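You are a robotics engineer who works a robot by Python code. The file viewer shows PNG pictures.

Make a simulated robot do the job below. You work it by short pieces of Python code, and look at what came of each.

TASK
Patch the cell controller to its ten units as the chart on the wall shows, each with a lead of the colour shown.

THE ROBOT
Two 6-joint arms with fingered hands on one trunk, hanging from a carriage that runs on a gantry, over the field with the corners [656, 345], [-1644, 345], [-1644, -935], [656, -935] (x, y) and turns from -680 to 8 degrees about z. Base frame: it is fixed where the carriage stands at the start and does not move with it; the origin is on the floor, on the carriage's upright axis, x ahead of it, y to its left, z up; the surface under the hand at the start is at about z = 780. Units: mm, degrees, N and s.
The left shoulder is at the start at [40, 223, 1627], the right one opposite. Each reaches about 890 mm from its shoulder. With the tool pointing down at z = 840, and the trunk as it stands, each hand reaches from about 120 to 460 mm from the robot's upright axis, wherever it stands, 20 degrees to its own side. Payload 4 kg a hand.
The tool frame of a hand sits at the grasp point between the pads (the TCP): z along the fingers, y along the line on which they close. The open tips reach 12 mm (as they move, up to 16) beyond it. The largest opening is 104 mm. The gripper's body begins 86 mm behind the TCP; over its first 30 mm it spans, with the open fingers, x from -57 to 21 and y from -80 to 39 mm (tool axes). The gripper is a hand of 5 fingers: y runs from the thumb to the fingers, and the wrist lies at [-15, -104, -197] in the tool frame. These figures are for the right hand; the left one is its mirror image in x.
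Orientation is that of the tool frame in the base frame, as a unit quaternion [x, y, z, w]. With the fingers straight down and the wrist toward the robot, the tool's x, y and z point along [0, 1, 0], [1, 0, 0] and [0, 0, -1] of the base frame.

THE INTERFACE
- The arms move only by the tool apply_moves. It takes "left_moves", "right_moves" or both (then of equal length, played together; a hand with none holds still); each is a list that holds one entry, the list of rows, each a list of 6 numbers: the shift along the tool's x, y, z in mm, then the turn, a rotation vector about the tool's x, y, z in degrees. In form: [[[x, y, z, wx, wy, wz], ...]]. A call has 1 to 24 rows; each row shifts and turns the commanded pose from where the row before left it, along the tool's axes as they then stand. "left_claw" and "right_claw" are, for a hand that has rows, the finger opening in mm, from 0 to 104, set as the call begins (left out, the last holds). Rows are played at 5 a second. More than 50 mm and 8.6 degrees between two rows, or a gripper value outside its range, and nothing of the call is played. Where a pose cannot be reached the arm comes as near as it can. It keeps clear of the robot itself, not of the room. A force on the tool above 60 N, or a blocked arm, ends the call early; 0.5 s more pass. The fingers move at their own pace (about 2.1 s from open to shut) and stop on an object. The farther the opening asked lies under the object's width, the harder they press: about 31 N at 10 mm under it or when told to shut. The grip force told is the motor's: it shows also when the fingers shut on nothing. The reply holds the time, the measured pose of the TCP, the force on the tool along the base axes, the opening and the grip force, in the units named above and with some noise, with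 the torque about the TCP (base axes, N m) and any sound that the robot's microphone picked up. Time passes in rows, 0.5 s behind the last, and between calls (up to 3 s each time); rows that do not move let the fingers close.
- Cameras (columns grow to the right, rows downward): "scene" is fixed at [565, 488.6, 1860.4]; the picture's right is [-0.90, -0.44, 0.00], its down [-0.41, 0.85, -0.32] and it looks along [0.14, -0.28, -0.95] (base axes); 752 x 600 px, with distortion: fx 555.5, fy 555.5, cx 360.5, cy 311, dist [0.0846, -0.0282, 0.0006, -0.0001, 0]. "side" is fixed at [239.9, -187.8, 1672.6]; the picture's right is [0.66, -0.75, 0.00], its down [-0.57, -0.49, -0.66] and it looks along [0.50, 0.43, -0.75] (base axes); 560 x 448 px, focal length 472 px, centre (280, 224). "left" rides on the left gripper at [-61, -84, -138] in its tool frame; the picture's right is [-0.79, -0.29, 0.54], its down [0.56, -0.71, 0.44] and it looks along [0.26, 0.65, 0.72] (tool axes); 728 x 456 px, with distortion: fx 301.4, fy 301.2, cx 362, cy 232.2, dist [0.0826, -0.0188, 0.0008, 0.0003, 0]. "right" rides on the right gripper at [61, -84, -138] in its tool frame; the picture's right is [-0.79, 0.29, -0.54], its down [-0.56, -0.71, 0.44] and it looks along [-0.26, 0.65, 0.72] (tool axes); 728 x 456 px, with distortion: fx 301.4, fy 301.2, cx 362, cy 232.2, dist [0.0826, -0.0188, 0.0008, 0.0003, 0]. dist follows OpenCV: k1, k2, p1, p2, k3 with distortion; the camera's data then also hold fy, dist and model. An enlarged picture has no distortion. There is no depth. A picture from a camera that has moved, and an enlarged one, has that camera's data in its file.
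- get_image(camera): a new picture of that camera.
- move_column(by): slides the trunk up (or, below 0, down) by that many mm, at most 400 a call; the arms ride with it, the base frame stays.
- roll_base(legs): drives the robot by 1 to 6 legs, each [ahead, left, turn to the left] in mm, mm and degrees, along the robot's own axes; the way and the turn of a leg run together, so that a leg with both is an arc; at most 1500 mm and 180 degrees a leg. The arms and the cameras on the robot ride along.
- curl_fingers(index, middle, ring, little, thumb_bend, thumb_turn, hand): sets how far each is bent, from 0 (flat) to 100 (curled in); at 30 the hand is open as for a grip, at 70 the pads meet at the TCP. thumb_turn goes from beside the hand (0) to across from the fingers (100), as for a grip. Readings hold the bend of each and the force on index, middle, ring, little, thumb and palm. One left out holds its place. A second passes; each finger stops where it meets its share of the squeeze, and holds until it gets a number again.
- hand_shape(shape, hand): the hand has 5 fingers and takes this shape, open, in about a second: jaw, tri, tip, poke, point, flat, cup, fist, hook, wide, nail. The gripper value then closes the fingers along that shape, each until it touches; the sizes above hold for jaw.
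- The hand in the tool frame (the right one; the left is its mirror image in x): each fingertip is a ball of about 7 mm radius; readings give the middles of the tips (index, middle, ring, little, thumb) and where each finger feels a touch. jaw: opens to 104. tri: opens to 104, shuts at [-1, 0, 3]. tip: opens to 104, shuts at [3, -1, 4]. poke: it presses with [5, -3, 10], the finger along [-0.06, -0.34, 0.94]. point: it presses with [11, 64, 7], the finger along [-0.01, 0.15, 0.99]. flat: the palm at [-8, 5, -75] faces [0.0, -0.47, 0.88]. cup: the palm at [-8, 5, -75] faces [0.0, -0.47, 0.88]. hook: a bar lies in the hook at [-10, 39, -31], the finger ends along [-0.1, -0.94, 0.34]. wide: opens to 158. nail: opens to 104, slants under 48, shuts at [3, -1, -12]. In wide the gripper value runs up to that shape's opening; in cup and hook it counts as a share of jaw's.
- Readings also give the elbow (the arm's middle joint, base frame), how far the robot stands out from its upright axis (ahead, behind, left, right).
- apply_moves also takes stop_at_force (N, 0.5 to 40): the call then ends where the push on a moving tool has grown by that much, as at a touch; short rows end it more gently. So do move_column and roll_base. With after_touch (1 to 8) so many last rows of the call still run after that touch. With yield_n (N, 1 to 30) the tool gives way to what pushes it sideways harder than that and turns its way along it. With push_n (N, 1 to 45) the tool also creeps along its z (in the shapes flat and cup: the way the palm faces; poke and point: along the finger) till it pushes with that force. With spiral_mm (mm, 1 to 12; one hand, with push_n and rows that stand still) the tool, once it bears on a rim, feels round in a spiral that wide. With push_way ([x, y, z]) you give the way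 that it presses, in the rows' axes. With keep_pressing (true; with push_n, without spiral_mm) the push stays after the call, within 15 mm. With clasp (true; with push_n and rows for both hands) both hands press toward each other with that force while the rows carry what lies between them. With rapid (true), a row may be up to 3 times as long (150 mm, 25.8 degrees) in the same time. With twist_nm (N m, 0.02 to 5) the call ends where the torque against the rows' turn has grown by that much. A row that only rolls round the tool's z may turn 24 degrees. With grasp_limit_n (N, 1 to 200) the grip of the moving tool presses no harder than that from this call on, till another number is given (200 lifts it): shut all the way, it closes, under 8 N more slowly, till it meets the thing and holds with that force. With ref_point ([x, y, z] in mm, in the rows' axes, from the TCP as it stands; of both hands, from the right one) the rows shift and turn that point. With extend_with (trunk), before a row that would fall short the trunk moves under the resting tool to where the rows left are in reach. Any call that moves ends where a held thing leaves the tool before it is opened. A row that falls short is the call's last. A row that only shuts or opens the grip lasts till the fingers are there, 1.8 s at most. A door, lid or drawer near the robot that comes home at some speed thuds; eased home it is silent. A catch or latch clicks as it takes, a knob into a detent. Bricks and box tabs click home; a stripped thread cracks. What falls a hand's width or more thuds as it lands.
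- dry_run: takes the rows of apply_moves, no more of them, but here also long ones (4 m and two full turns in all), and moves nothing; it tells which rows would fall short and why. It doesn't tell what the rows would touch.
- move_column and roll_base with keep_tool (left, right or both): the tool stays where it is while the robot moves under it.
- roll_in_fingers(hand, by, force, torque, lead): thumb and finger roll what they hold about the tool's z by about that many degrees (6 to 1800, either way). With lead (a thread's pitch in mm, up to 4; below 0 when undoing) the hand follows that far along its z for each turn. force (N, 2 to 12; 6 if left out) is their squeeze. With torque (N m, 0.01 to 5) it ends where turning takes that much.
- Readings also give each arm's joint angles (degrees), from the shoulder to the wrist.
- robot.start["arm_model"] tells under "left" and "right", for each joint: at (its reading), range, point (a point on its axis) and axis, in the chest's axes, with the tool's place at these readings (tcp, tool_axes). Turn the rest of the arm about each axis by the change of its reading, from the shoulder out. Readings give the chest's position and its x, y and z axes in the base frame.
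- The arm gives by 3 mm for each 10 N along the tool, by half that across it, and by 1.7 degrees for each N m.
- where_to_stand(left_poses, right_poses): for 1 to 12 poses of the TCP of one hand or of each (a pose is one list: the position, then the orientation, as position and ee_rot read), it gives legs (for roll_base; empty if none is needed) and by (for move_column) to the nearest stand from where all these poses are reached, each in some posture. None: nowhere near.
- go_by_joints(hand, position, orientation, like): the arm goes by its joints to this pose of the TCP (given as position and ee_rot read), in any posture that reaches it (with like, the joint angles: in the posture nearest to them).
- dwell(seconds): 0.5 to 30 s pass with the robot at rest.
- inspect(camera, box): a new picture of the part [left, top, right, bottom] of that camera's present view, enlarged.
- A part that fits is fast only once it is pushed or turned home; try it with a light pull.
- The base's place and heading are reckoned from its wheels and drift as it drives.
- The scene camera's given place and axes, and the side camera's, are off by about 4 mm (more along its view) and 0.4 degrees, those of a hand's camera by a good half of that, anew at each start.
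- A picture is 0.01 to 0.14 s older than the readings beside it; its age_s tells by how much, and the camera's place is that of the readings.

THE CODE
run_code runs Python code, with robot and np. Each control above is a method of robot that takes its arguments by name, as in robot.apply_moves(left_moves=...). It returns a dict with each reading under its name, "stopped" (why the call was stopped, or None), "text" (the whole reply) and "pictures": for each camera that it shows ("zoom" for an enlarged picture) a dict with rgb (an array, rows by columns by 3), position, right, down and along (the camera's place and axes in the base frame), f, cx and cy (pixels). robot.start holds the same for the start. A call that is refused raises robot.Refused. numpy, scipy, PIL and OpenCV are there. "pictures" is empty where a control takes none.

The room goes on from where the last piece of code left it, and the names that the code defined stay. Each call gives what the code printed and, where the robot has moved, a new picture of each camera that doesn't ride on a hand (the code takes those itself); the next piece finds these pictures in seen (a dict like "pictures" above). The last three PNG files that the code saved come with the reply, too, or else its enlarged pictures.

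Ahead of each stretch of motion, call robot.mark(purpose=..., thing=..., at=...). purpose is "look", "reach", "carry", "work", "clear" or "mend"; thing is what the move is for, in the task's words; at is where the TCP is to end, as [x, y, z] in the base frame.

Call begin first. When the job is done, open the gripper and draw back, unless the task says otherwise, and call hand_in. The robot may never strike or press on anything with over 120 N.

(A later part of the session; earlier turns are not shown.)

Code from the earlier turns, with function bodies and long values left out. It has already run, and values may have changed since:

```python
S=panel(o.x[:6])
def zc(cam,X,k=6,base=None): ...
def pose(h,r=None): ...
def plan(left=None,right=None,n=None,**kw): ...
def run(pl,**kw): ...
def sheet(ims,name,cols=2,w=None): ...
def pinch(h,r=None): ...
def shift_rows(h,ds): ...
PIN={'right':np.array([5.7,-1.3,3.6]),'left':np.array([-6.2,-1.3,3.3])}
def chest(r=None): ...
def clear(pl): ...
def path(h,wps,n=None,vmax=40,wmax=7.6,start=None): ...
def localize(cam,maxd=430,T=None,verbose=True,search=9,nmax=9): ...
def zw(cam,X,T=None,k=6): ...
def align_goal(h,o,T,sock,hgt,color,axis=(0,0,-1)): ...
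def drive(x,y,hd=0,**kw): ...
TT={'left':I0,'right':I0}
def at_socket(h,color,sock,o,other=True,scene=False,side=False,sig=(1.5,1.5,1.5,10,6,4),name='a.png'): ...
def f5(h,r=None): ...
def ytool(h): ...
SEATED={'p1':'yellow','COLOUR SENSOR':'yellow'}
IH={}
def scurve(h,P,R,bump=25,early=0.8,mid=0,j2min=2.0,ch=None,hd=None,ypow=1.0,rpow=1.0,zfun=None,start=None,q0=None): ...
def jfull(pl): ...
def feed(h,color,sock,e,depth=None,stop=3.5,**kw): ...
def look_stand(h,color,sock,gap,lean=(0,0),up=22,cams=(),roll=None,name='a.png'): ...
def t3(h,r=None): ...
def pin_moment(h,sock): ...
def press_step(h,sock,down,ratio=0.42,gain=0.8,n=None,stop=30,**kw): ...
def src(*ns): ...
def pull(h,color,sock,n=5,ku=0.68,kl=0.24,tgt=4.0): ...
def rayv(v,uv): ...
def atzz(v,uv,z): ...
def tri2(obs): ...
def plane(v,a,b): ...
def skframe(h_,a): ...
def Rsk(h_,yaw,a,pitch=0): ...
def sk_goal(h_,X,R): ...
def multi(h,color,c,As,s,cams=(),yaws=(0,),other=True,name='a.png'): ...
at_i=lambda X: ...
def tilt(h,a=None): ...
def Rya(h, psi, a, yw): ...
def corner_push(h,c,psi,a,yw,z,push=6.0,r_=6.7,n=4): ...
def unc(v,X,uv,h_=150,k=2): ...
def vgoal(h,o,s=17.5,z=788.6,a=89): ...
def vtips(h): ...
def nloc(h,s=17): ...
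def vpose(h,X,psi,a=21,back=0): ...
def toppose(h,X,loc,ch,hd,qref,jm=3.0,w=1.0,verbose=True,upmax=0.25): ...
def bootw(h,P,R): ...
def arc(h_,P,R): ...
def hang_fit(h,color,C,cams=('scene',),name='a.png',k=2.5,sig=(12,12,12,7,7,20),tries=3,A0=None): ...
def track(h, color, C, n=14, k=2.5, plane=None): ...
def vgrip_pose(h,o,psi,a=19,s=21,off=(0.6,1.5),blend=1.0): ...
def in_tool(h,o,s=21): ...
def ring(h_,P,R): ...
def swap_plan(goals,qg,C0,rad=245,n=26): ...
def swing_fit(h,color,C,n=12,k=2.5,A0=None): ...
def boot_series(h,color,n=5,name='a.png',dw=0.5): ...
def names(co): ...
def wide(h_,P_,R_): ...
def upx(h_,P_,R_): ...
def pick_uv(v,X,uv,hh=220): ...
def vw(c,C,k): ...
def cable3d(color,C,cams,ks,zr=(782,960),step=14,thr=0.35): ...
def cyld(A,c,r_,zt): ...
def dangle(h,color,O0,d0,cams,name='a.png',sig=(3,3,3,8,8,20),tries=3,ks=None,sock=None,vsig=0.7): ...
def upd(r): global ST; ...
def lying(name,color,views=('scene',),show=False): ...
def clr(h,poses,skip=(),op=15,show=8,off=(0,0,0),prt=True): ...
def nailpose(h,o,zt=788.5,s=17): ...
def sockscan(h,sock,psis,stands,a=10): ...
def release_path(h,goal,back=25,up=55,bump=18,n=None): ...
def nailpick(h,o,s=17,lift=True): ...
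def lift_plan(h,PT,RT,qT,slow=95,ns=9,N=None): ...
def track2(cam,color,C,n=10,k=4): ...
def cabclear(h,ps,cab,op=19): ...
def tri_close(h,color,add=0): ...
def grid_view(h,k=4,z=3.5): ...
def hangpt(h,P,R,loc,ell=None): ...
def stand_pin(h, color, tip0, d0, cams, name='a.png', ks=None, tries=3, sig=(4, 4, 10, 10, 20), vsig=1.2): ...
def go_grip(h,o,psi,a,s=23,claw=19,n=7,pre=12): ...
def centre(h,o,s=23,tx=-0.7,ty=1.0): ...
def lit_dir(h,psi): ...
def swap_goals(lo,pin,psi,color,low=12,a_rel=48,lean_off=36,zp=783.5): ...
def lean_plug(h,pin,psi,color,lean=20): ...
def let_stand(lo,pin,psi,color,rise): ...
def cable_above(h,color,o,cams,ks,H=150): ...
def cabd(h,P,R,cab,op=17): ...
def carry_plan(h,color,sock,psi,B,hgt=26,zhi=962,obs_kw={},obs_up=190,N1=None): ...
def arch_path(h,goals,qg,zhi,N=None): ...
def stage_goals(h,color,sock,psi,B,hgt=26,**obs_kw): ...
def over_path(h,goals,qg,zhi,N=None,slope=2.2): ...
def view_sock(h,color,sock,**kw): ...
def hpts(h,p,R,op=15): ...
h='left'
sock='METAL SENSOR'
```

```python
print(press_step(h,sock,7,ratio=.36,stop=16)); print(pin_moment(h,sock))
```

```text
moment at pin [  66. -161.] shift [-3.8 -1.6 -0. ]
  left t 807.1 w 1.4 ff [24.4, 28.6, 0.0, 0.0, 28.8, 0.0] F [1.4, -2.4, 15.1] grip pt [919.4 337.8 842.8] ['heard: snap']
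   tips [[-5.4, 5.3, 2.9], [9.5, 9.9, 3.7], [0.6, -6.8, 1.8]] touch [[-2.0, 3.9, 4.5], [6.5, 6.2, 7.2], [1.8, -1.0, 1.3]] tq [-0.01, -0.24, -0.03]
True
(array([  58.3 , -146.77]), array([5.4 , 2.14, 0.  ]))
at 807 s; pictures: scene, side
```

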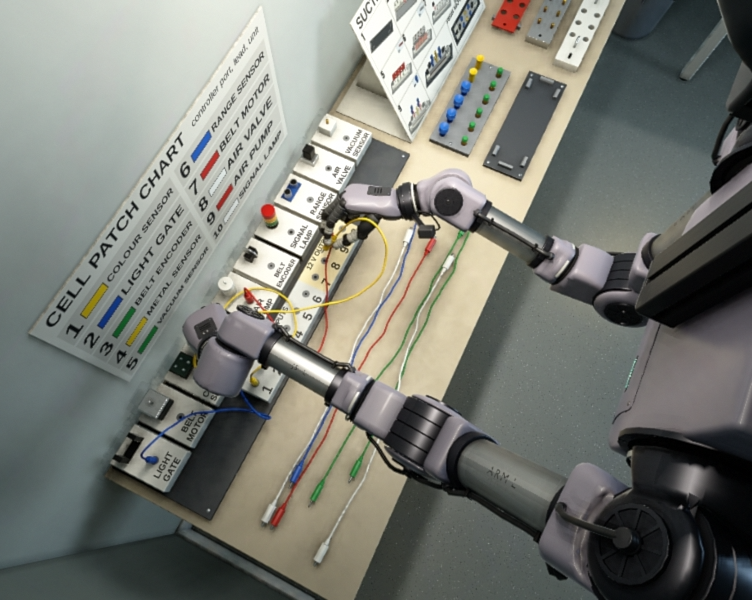

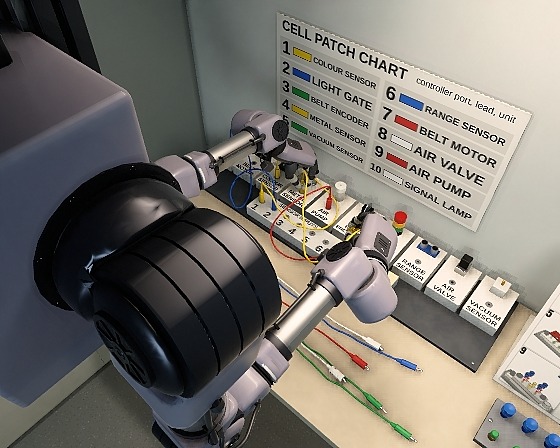

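```python
print(pull(h,'yellow',sock)); t3(h)
o=look_stand('left','yellow','METAL SENSOR',0.5,(0,0),23,cams=('side',))
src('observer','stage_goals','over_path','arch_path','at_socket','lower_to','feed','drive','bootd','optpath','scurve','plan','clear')
```

```text
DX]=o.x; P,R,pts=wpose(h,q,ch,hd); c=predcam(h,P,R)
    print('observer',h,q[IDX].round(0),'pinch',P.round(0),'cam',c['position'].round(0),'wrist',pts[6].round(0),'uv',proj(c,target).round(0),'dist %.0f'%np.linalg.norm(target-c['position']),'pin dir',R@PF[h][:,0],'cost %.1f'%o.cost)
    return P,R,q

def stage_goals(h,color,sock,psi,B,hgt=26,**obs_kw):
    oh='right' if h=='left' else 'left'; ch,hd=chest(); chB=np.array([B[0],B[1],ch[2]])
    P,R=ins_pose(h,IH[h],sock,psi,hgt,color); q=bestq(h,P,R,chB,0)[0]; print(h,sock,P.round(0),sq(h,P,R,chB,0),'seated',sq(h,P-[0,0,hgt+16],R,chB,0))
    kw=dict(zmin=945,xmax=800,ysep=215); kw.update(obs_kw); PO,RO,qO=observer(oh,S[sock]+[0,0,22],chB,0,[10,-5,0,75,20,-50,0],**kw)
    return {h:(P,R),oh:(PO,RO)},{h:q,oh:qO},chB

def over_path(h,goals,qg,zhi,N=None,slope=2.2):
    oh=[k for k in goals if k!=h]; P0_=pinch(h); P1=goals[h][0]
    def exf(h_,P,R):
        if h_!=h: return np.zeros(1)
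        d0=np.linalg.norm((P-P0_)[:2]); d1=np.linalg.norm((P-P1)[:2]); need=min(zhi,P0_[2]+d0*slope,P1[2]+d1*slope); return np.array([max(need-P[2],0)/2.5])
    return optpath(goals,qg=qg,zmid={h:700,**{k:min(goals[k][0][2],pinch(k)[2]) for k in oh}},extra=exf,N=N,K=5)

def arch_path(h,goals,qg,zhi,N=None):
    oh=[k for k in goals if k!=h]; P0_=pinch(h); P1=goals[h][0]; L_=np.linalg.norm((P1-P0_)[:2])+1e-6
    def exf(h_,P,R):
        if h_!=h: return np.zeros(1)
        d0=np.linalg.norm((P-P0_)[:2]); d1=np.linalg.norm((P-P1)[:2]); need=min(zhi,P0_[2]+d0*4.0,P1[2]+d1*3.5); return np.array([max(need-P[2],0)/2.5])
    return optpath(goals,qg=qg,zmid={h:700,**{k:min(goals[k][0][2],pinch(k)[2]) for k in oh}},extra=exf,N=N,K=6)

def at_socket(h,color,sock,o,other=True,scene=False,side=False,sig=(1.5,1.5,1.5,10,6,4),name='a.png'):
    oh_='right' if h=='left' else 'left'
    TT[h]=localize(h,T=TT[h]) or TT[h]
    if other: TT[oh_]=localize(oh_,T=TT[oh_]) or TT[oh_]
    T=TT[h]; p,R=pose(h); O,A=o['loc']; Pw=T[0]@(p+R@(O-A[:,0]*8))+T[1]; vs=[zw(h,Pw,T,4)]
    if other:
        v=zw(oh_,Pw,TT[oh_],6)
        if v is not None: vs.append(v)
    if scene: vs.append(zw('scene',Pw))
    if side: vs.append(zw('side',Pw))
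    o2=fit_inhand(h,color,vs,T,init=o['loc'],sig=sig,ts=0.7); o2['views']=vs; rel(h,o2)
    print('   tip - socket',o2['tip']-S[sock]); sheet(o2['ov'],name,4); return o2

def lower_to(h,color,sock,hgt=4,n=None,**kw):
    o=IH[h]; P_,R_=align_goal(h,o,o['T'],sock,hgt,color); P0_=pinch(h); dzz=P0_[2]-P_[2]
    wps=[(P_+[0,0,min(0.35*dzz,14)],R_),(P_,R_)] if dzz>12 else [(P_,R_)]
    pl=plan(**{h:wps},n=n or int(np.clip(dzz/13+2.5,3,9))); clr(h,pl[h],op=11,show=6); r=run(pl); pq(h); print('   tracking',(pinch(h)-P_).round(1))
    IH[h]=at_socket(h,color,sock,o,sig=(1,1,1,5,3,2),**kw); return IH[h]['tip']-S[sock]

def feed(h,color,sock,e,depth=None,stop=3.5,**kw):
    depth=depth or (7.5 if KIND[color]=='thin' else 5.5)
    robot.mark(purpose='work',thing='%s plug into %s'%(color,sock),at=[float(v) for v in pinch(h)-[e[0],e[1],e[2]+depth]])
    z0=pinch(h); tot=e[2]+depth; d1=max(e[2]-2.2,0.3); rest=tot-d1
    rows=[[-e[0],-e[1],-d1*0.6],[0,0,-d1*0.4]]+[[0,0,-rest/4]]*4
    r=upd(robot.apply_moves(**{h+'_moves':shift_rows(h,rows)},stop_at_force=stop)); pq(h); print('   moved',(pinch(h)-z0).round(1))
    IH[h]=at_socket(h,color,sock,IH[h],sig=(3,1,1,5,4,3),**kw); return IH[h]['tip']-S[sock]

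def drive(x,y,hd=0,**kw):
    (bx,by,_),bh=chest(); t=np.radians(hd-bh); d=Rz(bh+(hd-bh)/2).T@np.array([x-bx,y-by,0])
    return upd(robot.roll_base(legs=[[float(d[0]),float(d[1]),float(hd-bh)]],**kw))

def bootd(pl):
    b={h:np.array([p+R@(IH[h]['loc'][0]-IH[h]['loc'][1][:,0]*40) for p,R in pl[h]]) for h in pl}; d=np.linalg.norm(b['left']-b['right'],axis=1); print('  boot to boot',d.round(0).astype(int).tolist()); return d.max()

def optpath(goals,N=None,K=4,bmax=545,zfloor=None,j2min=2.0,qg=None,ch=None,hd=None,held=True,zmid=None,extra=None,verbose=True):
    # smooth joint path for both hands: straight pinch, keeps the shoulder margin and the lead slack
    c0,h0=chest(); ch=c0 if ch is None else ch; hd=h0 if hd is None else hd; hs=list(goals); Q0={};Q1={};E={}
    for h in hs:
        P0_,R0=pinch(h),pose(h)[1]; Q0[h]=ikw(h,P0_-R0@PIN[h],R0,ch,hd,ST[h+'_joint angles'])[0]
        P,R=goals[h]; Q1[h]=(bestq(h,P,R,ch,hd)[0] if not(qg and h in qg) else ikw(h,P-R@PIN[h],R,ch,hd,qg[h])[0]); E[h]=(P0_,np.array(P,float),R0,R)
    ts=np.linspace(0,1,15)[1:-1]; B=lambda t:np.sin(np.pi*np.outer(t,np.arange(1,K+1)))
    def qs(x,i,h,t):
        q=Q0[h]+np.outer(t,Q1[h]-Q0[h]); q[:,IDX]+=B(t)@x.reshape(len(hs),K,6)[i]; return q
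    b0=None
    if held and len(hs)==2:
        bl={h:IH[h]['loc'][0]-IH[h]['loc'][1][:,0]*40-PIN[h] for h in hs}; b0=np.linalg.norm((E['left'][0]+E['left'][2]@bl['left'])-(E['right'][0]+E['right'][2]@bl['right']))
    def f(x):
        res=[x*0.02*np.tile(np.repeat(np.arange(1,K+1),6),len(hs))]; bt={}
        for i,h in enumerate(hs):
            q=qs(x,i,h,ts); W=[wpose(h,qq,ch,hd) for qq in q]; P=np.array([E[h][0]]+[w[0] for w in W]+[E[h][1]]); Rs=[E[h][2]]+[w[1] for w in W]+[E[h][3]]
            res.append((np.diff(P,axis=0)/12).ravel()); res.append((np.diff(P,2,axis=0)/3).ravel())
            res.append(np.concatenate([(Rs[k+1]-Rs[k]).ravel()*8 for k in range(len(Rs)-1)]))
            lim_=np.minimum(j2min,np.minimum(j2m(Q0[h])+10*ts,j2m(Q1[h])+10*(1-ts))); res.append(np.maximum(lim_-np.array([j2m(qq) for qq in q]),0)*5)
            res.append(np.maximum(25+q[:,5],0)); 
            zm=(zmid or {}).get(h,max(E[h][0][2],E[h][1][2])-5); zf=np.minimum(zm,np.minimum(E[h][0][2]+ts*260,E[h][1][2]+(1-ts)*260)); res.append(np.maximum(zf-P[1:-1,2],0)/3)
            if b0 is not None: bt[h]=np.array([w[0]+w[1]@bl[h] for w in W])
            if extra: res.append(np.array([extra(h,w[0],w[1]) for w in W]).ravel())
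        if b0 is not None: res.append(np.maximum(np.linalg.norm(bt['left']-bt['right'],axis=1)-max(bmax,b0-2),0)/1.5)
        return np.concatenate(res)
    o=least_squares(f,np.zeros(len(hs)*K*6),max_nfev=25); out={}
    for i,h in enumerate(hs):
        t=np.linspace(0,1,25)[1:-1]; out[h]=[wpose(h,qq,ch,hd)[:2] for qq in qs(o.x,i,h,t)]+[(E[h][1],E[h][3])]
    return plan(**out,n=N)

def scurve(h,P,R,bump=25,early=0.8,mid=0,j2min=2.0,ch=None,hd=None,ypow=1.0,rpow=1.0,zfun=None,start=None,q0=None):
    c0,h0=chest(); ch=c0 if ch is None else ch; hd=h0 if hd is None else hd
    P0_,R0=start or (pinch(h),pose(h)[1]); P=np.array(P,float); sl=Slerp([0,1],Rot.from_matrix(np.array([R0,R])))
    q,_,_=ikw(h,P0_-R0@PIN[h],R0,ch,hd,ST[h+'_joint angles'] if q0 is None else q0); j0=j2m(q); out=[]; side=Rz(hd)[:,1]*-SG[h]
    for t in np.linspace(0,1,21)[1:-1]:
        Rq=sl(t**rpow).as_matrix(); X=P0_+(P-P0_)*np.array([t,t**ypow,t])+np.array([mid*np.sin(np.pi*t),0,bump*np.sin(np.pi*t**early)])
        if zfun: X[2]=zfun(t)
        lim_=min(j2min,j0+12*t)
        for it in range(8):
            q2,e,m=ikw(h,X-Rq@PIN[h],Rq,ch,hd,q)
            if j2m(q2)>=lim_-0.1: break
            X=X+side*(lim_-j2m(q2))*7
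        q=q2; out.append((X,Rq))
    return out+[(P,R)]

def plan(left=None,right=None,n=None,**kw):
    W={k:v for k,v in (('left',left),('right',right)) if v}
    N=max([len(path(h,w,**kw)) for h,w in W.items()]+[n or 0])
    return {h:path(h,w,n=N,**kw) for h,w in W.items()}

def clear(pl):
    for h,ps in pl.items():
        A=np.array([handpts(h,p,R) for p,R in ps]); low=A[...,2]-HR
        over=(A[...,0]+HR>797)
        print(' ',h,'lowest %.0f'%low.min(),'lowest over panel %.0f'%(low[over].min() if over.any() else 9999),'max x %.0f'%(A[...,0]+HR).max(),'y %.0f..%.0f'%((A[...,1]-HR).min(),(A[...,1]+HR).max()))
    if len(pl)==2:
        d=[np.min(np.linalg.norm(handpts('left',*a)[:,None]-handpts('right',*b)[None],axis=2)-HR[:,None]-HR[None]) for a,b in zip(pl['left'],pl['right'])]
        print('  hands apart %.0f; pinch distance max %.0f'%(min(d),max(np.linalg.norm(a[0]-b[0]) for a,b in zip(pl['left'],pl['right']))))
at 808 s; pictures: scene, side, a.png
```

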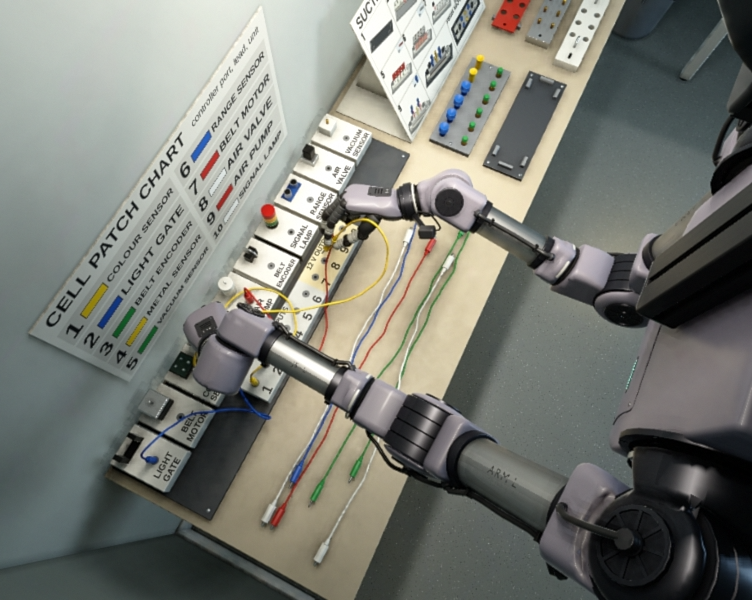

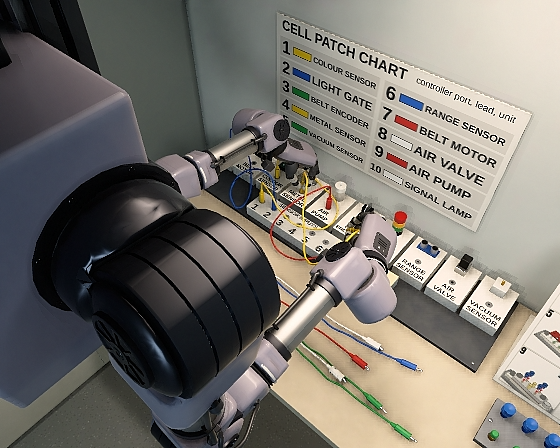

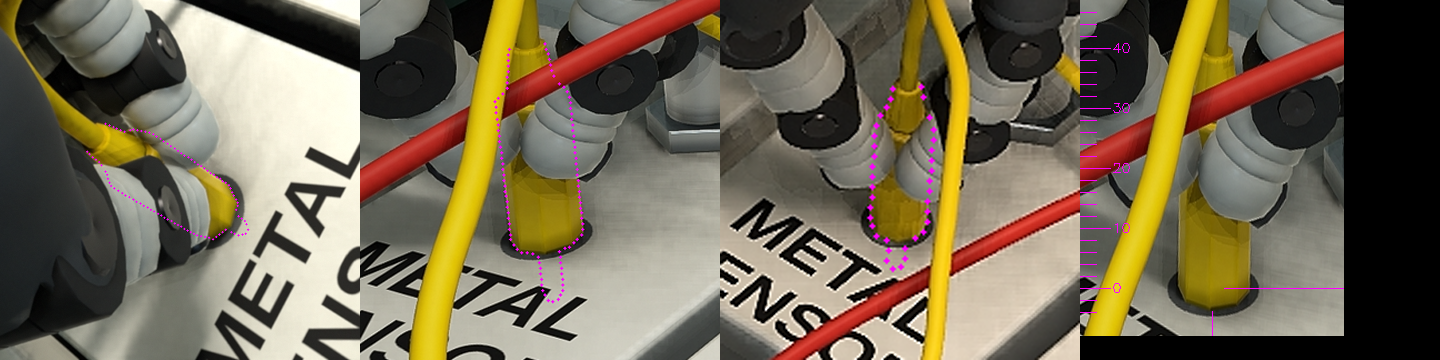

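```python
f5('left'); f5('right'); t3('right'); print(o['gap'] if 'gap' in o else o.keys(), o['d'])
SEATED['METAL SENSOR']='yellow'
print(list(S.keys()))
sockscan('right',4 if 4 in S else 'p4',(80,100,110,120,135,150),[(213,340),(250,340),(292,340),(292,300),(292,260)],a=8)
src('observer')
```

```text
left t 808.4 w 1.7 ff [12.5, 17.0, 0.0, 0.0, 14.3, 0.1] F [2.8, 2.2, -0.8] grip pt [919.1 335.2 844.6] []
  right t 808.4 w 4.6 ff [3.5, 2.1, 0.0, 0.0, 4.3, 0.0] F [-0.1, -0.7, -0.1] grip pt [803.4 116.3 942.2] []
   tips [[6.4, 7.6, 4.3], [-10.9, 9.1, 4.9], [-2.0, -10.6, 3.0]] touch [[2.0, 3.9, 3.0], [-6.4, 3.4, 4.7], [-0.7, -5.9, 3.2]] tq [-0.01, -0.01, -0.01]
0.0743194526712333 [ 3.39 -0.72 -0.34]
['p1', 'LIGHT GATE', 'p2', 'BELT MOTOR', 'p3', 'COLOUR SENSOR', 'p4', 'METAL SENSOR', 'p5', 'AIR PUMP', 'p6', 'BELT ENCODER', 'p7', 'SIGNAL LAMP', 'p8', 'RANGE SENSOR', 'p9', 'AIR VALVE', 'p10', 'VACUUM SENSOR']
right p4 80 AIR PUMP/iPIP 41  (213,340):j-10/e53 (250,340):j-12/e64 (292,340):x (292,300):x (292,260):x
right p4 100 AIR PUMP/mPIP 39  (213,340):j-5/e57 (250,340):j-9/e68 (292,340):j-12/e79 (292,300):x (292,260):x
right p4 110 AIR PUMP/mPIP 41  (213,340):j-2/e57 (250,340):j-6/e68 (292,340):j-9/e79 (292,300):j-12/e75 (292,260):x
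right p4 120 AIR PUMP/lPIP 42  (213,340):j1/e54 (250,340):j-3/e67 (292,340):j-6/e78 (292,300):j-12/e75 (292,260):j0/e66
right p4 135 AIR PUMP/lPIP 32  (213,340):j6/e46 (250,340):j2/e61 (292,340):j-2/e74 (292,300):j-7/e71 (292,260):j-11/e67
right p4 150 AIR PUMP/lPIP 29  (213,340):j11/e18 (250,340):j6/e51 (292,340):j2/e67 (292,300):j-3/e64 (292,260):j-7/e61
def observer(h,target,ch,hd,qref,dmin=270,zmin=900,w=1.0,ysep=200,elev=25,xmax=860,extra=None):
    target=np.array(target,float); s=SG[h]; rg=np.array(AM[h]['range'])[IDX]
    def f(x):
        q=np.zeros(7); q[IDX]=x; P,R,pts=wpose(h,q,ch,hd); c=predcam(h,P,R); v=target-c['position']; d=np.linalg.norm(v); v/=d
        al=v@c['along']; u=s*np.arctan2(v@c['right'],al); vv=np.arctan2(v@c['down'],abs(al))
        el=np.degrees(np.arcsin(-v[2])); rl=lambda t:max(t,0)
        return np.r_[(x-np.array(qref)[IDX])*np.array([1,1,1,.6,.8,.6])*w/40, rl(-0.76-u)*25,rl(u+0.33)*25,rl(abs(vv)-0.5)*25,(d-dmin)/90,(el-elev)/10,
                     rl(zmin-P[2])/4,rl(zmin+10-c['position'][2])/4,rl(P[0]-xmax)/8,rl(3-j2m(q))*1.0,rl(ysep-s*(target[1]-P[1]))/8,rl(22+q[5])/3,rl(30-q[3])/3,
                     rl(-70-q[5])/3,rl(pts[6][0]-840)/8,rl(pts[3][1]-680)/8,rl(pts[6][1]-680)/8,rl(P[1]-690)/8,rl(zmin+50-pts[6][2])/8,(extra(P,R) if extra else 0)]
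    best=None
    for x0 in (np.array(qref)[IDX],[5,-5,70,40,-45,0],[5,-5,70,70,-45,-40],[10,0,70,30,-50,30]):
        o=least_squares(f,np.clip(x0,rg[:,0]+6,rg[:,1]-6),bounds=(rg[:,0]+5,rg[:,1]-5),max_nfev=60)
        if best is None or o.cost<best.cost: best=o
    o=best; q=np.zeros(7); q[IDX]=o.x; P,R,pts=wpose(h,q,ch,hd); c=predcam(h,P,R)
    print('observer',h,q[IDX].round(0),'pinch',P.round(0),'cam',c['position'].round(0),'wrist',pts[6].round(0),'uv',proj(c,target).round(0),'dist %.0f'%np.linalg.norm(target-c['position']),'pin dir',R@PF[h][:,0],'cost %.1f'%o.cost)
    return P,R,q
at 808 s; pictures: none, as the robot has not moved
```

```python
r=upd(robot.apply_moves(left_moves=shift_rows('left',[np.array([1.2,0.4,1.4])]*2))); f5('left')
B=(225,340)
G,QG,chB=stage_goals('right','yellow','p4',135,B,hgt=30)
ch,hd=chest(); print(ch,hd, G['left'][0]-(chB-ch))
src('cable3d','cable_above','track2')
```

```text
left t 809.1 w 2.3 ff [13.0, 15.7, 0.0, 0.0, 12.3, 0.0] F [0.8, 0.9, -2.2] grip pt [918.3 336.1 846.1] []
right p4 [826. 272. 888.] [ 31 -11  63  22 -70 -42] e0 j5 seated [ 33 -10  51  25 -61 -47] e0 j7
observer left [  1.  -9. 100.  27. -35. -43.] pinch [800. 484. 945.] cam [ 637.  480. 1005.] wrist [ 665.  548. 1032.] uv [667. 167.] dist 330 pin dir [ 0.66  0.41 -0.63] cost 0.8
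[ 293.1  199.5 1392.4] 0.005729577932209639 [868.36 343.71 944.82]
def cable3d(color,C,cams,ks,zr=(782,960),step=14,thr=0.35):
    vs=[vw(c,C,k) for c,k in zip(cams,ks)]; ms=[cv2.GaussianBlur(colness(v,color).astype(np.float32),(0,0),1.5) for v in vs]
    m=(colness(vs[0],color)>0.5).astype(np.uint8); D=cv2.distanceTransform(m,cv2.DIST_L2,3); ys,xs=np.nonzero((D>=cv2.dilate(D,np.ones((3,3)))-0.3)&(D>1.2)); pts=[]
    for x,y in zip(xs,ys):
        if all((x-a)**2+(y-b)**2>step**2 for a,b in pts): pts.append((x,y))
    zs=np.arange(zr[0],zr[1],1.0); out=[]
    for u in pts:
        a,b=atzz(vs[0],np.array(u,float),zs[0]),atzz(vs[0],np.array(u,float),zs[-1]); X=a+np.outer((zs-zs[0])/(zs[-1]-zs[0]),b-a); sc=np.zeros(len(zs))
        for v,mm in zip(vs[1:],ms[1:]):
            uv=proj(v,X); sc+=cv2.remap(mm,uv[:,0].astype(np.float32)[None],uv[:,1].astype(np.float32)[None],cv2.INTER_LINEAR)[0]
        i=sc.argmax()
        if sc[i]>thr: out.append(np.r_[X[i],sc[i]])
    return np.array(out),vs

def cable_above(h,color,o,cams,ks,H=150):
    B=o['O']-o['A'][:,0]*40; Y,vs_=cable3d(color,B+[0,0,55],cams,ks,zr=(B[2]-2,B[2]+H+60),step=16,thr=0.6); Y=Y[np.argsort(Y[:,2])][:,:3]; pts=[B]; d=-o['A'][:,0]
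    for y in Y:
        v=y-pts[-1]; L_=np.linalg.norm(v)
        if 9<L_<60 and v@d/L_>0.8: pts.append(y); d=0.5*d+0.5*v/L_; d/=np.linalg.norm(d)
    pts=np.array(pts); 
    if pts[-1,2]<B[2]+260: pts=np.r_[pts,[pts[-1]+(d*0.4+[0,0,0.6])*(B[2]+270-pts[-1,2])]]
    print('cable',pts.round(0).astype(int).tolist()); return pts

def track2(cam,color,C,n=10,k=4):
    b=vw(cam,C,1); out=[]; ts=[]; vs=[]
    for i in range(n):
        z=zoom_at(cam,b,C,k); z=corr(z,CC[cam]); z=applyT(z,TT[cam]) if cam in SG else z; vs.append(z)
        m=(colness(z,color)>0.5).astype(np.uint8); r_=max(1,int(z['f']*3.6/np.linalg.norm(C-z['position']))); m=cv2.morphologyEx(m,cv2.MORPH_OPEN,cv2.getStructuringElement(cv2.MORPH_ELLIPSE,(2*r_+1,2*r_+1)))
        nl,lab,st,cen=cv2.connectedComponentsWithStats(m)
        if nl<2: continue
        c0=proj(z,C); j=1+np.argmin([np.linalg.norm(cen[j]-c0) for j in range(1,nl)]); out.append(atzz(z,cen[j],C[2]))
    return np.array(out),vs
at 809 s; pictures: scene, side
```

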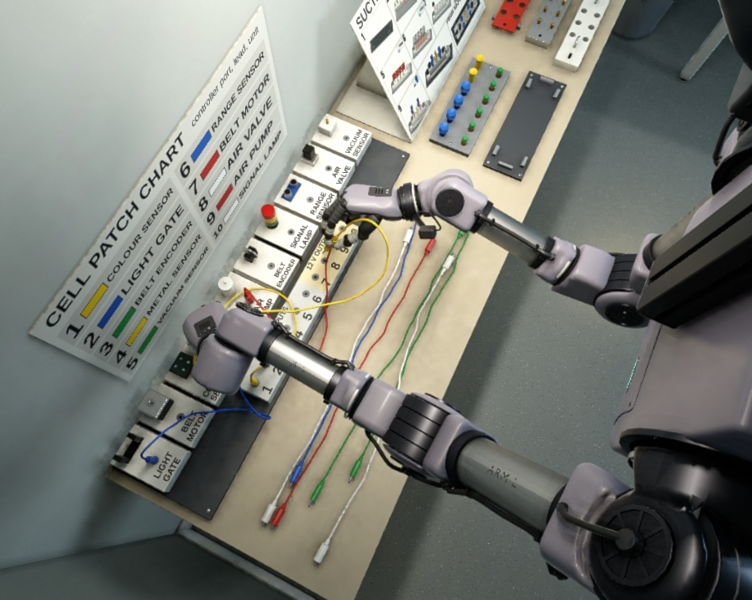

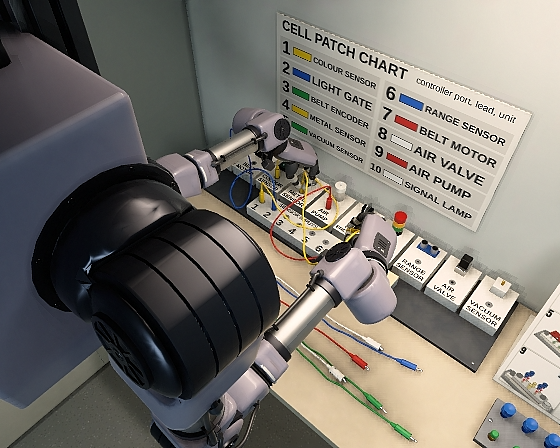

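```python
dB=chB-ch
gl=(G['left'][0]-dB+[0,0,8],G['left'][1]); gr=(G['right'][0]-dB+[0,0,70],G['right'][1])
P=pinch('left'); R=pose('left')[1]; yb=-ytool('left')
wl=[(P+yb*2+[0,0,14],R),(P+yb*2+[0,0,45],R),(P+yb*3+[0,0,75],R)]; wl+=scurve('left',*gl,bump=14,start=wl[-1])[2:]
wr=scurve('right',*gr,bump=12)
pl=plan(left=wl,right=wr,n=16); jfull(pl); clear(pl); clr('left',pl['left'],op=18,skip=('METAL SENSOR',)); clr('right',pl['right'],op=11)
print([ (p+R@PIN['right']).round(0).tolist() for p,R in pl['right']][::2]); print([ (p+R@PIN['left']).round(0).tolist() for p,R in pl['left']][::2])
print('plug dir',[ (R@IH['right']['loc'][1][:,0]).round(2).tolist() for p,R in pl['right']][::3])
```

```text
left 16 rows; end q [  1.  -9. 102.  26. -36. -42.] j2 margin 1.9 err 0.0 min|q6| 36 max joint step 5 row max 19 mm 3.4 deg
  right 16 rows; end q [ 32. -12.  75.  20. -81. -37.] j2 margin 2.0 err 0.0 min|q6| 45 max joint step 4 row max 8 mm 3.5 deg
  left lowest 847 lowest over panel 847 max x 970 y 294..467
  right lowest 936 lowest over panel 936 max x 965 y -66..170
  hands apart 154; pinch distance max 263
   left clear: cMET/mDIP 4 @0
   right clear: >8
[[805.0, 121.0, 948.0], [817.0, 122.0, 956.0], [829.0, 124.0, 960.0], [841.0, 125.0, 963.0], [854.0, 125.0, 963.0], [866.0, 125.0, 963.0], [878.0, 129.0, 961.0], [891.0, 131.0, 959.0]]
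[[912.0, 331.0, 855.0], [911.0, 331.0, 890.0], [910.0, 331.0, 924.0], [902.0, 334.0, 939.0], [894.0, 336.0, 948.0], [886.0, 339.0, 952.0], [878.0, 341.0, 953.0], [870.0, 343.0, 953.0]]
plug dir [[0.34, 0.49, -0.8], [0.25, 0.42, -0.87], [0.17, 0.33, -0.93], [0.1, 0.22, -0.97], [0.04, 0.1, -0.99], [-0.0, -0.0, -1.0]]
at 809 s; pictures: none, as the robot has not moved
```

```python
def release(h,wl,wo=None,claw=19,n=None,hold=3,**kw):
    oh='right' if h=='left' else 'left'
    a=path(h,wl,n=n) if n else path(h,wl); N=len(a)
    if wo is not None:
        b=path(oh,wo); N=max(N,len(b)-hold); a=path(h,wl,n=N); b=path(oh,wo,n=N+hold)
    pl={h:[pose(h)]*hold+a}
    if wo is not None: pl[oh]=b
    return pl
pl=release('left',wl,wr,n=14); jfull(pl)
robot.mark(purpose='clear',thing='yellow plug in METAL SENSOR',at=[float(v) for v in pl['left'][-1][0]])
r=run(pl,left_claw=19); f5('left'); f5('right')
robot.mark(purpose='carry',thing='yellow plug to port 4',at=[float(v) for v in G['right'][0]+[0,0,70]])
r=drive(*B); f5('right'); print(chest())
TT['left']=localize('left',T=TT['left']) or TT['left']; TT['right']=localize('right',T=TT['right']) or TT['right']
C=S['p4']+[0,0,30]
sheet([zw('left',C,TT['left'],2.5)['rgb'],zw('right',C,TT['right'],2.5)['rgb'],zc('side',C,4)['rgb'],zc('scene',C,5)['rgb']],'a.png',2)
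```

```text
left 17 rows; end q [  1.  -9. 102.  26. -36. -42.] j2 margin 1.9 err 0.0 min|q6| 36 max joint step 5 row max 21 mm 3.9 deg
  right 17 rows; end q [ 32. -12.  75.  20. -81. -37.] j2 margin 2.0 err 0.0 min|q6| 45 max joint step 4 row max 7 mm 3.3 deg
  left t 813.0 w 19.9 ff [0.1, 0.1, 0.1, 0.0, 0.0, 0.1] F [-1.6, -0.2, -0.3] grip pt [873.4 352.  956.6] []
  right t 813.0 w 4.6 ff [3.5, 2.2, 0.0, 0.0, 4.3, 0.0] F [0.1, -0.4, 0.9] grip pt [900.8 126.3 957.5] []
  right t 814.6 w 4.5 ff [3.5, 2.2, 0.1, 0.0, 4.2, 0.1] F [0.5, 0.3, -0.4] grip pt [831.7 268.3 955.7] []
(array([ 224.2,  342.7, 1394.2]), 0.017188733338262707)
left 16 marks, residual med 0.21 max 0.44 panel-odom at pinch [-0.05 -1.38  1.34] rot [-0.04  0.1  -0.04]
right 15 marks, residual med 0.03 max 0.13 panel-odom at pinch [ 1.44  1.6  -0.34] rot [ 0.05  0.19 -0.01]
at 815 s; pictures: scene, side, a.png
```

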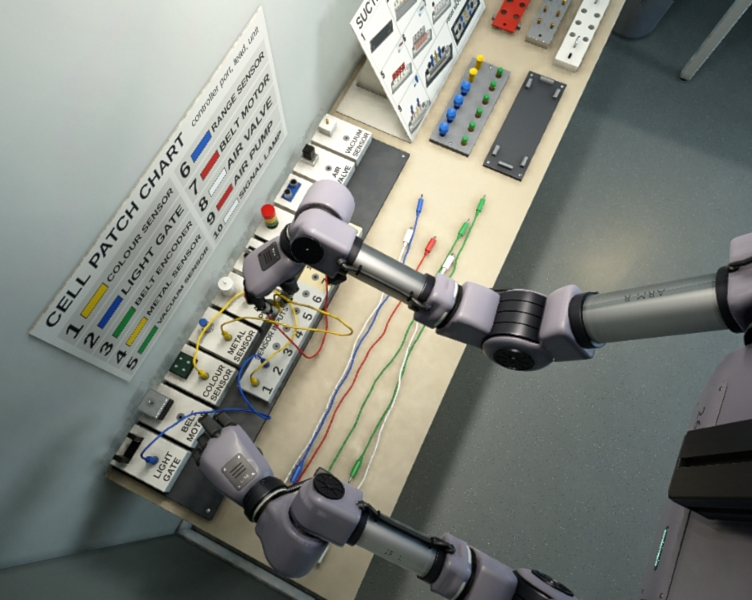

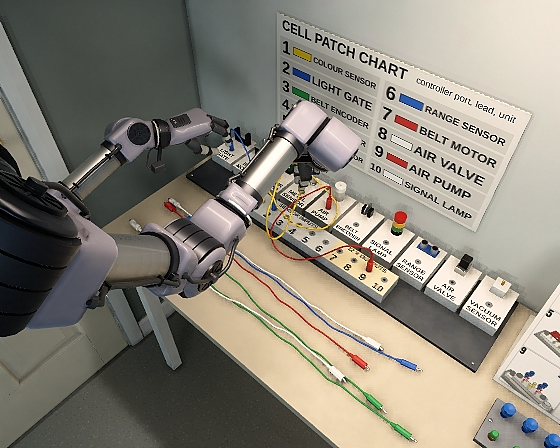

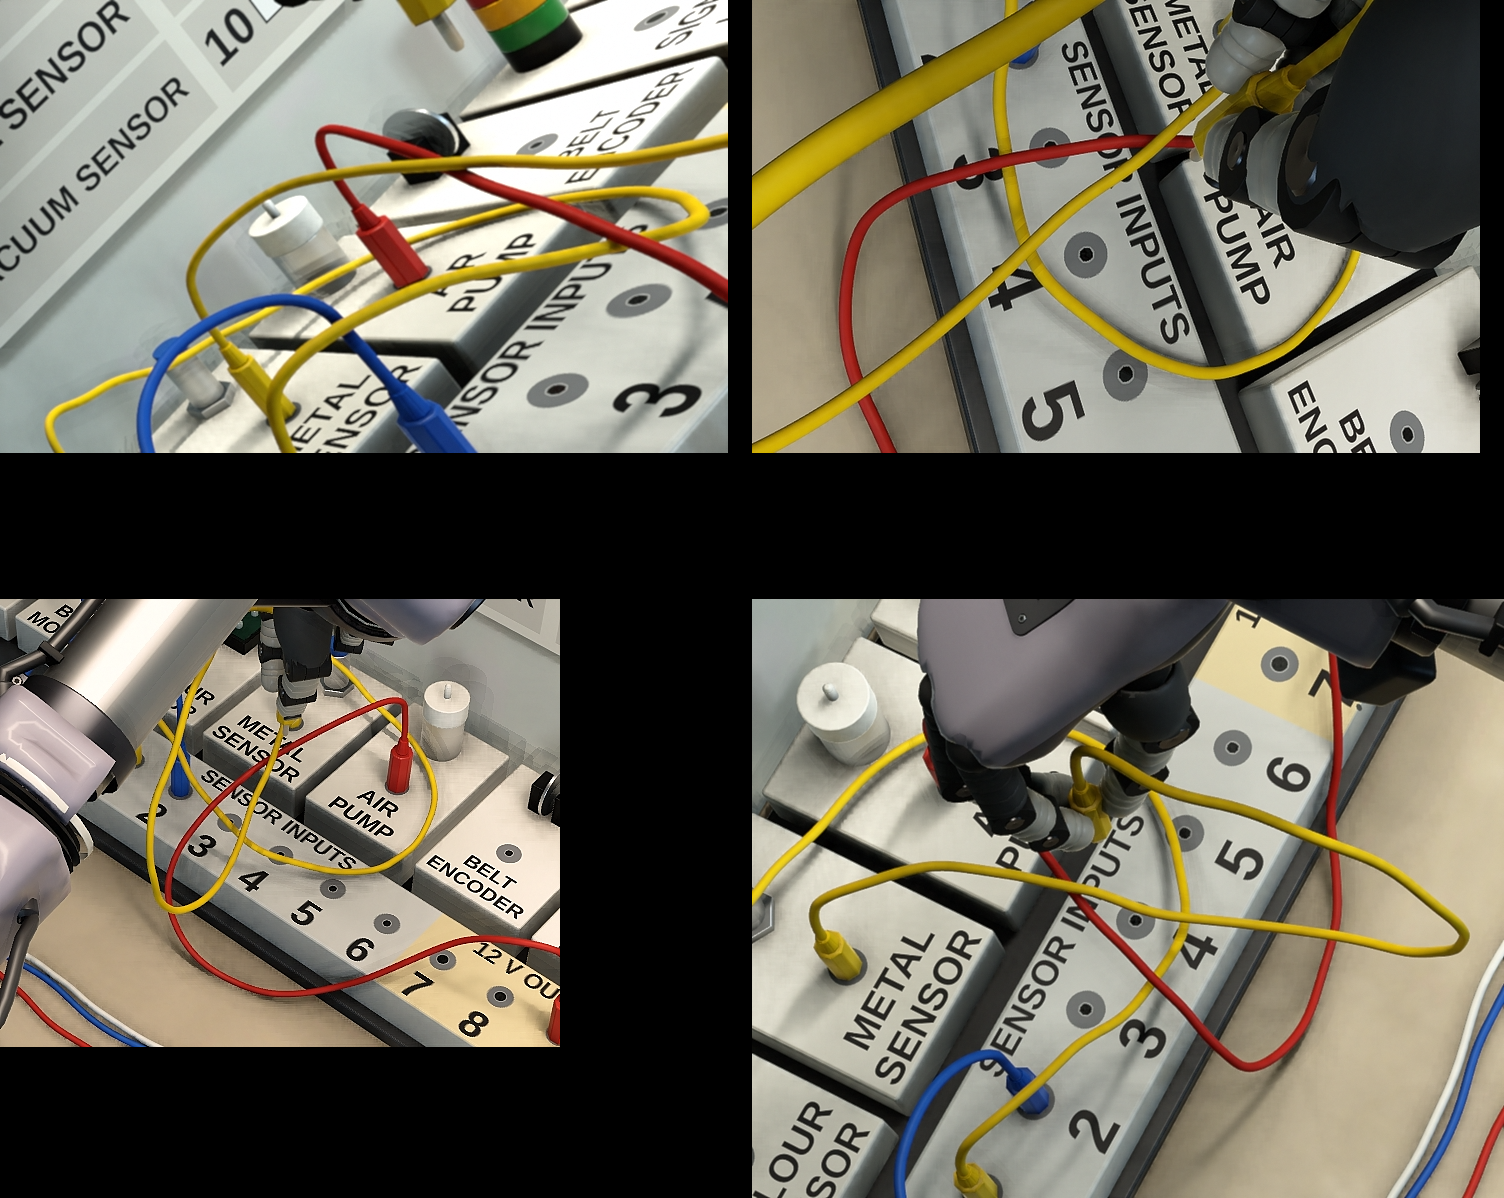

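```python
C=S['p4']+[0,0,40]
for col in ('red','yellow'):
    Y,vs=cable3d(col,C,('scene','side','left','right'),(6,6,3,3),zr=(800,990),step=22,thr=1.5)
    Y=Y[np.linalg.norm(Y[:,:2]-S['p4'][:2],axis=1)<75]; print(col,Y[np.argsort(Y[:,0])].round(0).astype(int).tolist())
IH['right']=at_socket('right','yellow','p4',IH['right'],scene=True,sig=(3,1.5,1.5,5,4,4))
```

```text
red [[759, 279, 800, 2], [761, 286, 800, 2], [764, 294, 803, 2], [767, 301, 817, 2], [771, 303, 832, 2], [777, 303, 842, 2], [782, 302, 851, 2], [787, 300, 858, 3], [793, 299, 864, 3], [799, 298, 869, 3], [804, 296, 873, 3], [811, 294, 877, 3], [817, 292, 880, 3], [823, 291, 883, 3], [830, 289, 885, 3], [835, 286, 888, 3], [849, 280, 893, 2], [855, 277, 896, 2]]
yellow [[762, 285, 971, 2], [765, 256, 872, 2], [768, 288, 973, 2], [785, 305, 942, 3], [787, 245, 950, 2], [797, 269, 875, 3], [803, 300, 871, 3], [804, 308, 875, 3], [804, 316, 881, 3], [805, 281, 858, 3], [806, 273, 853, 3], [807, 322, 885, 3], [809, 329, 889, 3], [809, 275, 880, 3], [810, 265, 848, 3], [811, 336, 893, 2], [814, 258, 845, 3], [816, 277, 882, 3], [820, 251, 841, 3], [822, 278, 885, 3], [825, 244, 838, 3], [828, 280, 889, 3], [829, 270, 938, 2], [831, 237, 835, 3], [834, 281, 892, 3], [837, 221, 842, 2], [838, 231, 832, 3], [840, 283, 895, 3], [844, 223, 845, 2], [844, 226, 830, 3], [846, 286, 897, 3], [852, 288, 901, 3], [858, 218, 827, 3], [858, 290, 902, 3], [866, 216, 826, 3], [869, 290, 890, 2], [875, 215, 824, 2], [883, 215, 824, 2], [886, 224, 805, 2], [899, 292, 863, 2]]
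right 15 marks, residual med 0.03 max 0.11 panel-odom at pinch [ 1.51  1.6  -0.32] rot [ 0.05  0.22 -0.  ]
left 16 marks, residual med 0.04 max 0.20 panel-odom at pinch [ 0.04 -1.15  0.96] rot [-0.06  0.03 -0.08]
right x [-3.52 -2.45  1.53 -0.13  1.23  1.3  -0.16  0.13  0.21] sd [0.51 0.34 0.15 1.16 0.19 0.08 0.37 0.33 0.5 ] [(52, 117), (115, 217), (19, 43)] 
   tip [832.43 269.78 923.33] dir [-0.    0.03 -1.  ] tilt 1.6 in tool: O [-4.72 -1.99 21.54] d [-0.12 -0.01  0.99]
   pinch 18.6 behind the front; axis - pinch (base) [ 3.18 -3.55 -0.09]
   tip - socket [ -0.01   0.46 101.36]
at 815 s; pictures: a.png
```

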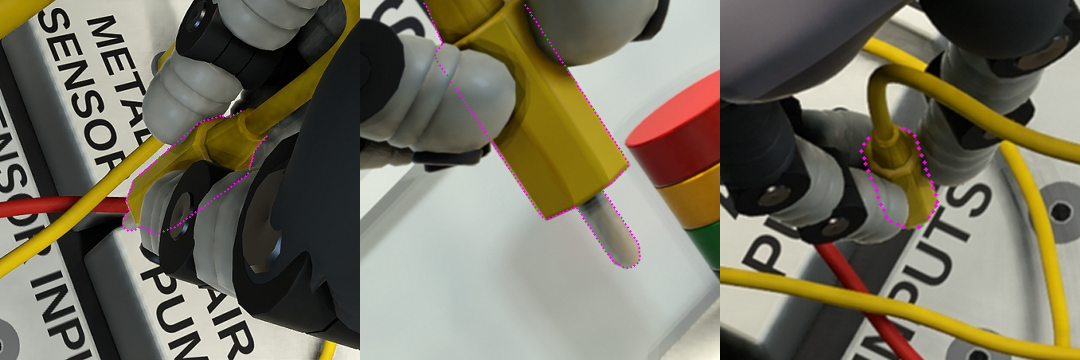

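```python
h='right'; sock='p4'; color='yellow'
o=IH[h]; P_,R_=align_goal(h,o,o['T'],sock,5,color)
wps=[(P_+[0,-11,55],R_),(P_+[0,-12,24],R_),(P_+[0,-3,8],R_),(P_,R_)]
pl=plan(right=wps,n=10); jfull(pl); clr(h,pl[h],op=11)
robot.mark(purpose='carry',thing='yellow plug to port 4',at=[float(v) for v in pl[h][-1][0]])
r=run(pl); f5(h); print('   tracking',(pinch(h)-P_).round(1))
IH[h]=at_socket(h,color,sock,o,sig=(1,1,1,5,3,2),side=True); e=IH[h]['tip']-S[sock]
```

```text
right 10 rows; end q [ 32. -11.  56.  21. -64. -44.] j2 margin 4.2 err 0.0 min|q6| 64 max joint step 3 row max 12 mm 0.4 deg
   right clear: >8
  right t 817.5 w 4.5 ff [3.6, 2.1, 0.1, 0.0, 4.3, 0.1] F [-0.4, -0.1, -0.5] grip pt [830.8 269.4 860.1] []
   tracking [-1.3  0.8  0.7]
right 11 marks, residual med 0.06 max 0.15 panel-odom at pinch [ 0.46  0.33 -0.2 ] rot [-0.02  0.12 -0.08]
left 12 marks, residual med 0.03 max 0.13 panel-odom at pinch [-0.03 -1.26  0.89] rot [-0.05 -0.02 -0.04]
right x [ 0.69  1.36  0.01 -3.96  0.39 -0.18  0.43  0.35 -0.5 ] sd [0.43 0.25 0.13 1.24 0.17 0.1  0.32 0.31 0.45] [(58, 117), (56, 224), (9, 49)] 
   tip [831.82 270.08 826.42] dir [-0.01  0.01 -1.  ] tilt 0.5 in tool: O [-4.69 -0.7  22.26] d [-0.11 -0.01  0.99]
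   pinch 19.2 behind the front; axis - pinch (base) [ 4.15 -2.61 -0.04]
   tip - socket [-0.62  0.76  4.44]
at 818 s; pictures: scene, side, a.png
```

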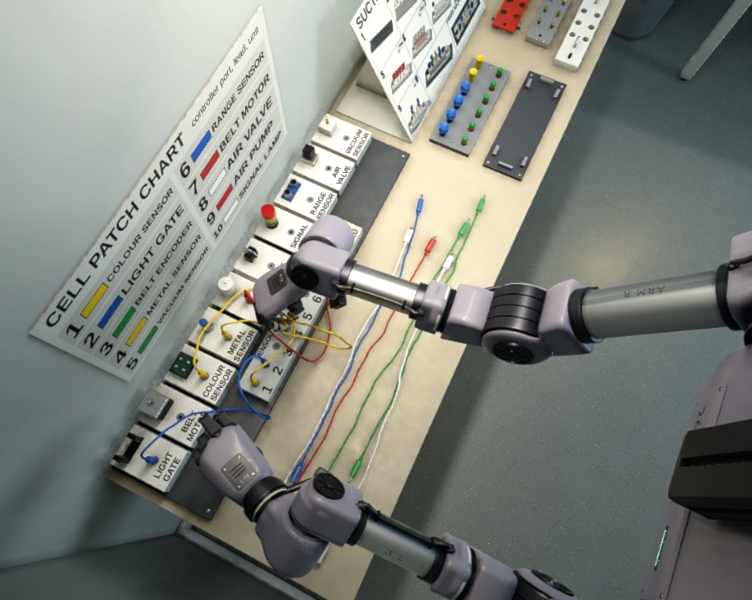

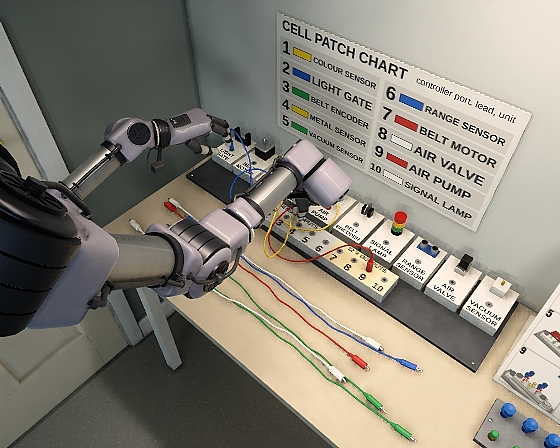

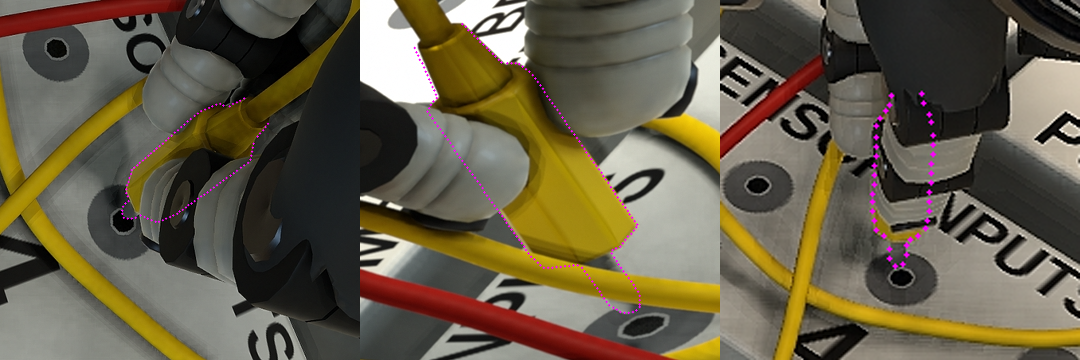

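```python
e=feed(h,color,sock,e,depth=7.5,stop=3,side=True); f5(h); t3(h)
```

```text
right t 819.5 w 4.5 ff 3.6 4.5 F [0.0, -1.2, -0.1] tips [[6.4, 7.6, 4.3], [-2.0, -10.6, 3.0]]  I off(up-side,axial) [3.6 0.9] T off(up-side,axial) [-1.2 -0.6] pinch [825.1 273.2 852.7] stopped in row 6 (right hand): the force on the tool changed by as much as was asked; the commanded pose now lies on the row's line, as far along as the tool got 
   moved [ 0.4 -1.2 -8.2]
right 14 marks, residual med 0.04 max 0.12 panel-odom at pinch [ 0.88  0.97 -0.48] rot [ 0.17  0.18 -0.07]
left 13 marks, residual med 0.03 max 0.17 panel-odom at pinch [-0.05 -1.17  0.76] rot [-0.05 -0.01 -0.05]
right x [ 0.76  0.53  0.94  4.51  1.77 -1.15  0.01  0.22 -0.26] sd [0.48 0.28 0.17 0.82 0.18 0.11 0.33 0.3  0.47] [(49, 124), (60, 226), (7, 50)] 
   tip [832.1  269.43 817.42] dir [-0.04  0.01 -1.  ] tilt 2.7 in tool: O [-5.17 -0.49 22.96] d [-0.08 -0.04  1.  ]
   pinch 19.8 behind the front; axis - pinch (base) [ 5.31 -2.83 -0.25]
   tip - socket [-0.34  0.11 -4.56]
  right t 819.5 w 4.5 ff [3.6, 2.1, 0.1, 0.0, 4.5, 0.1] F [0.0, -1.2, -0.1] grip pt [831.2 268.2 851.9] ["stopped in row 6 (right hand): the force on the tool changed by as much as was asked; the commanded pose now lies on the row's line, as far along as the tool got"]
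   tips [[6.4, 7.6, 4.3], [-10.9, 9.1, 4.9], [-2.0, -10.6, 3.0]] touch [[2.8, 3.7, 3.3], [-6.2, 4.9, 4.7], [-0.7, -5.2, 3.2]] tq [0.02, 0.02, 0.0]
at 820 s; pictures: scene, side, a.png
```

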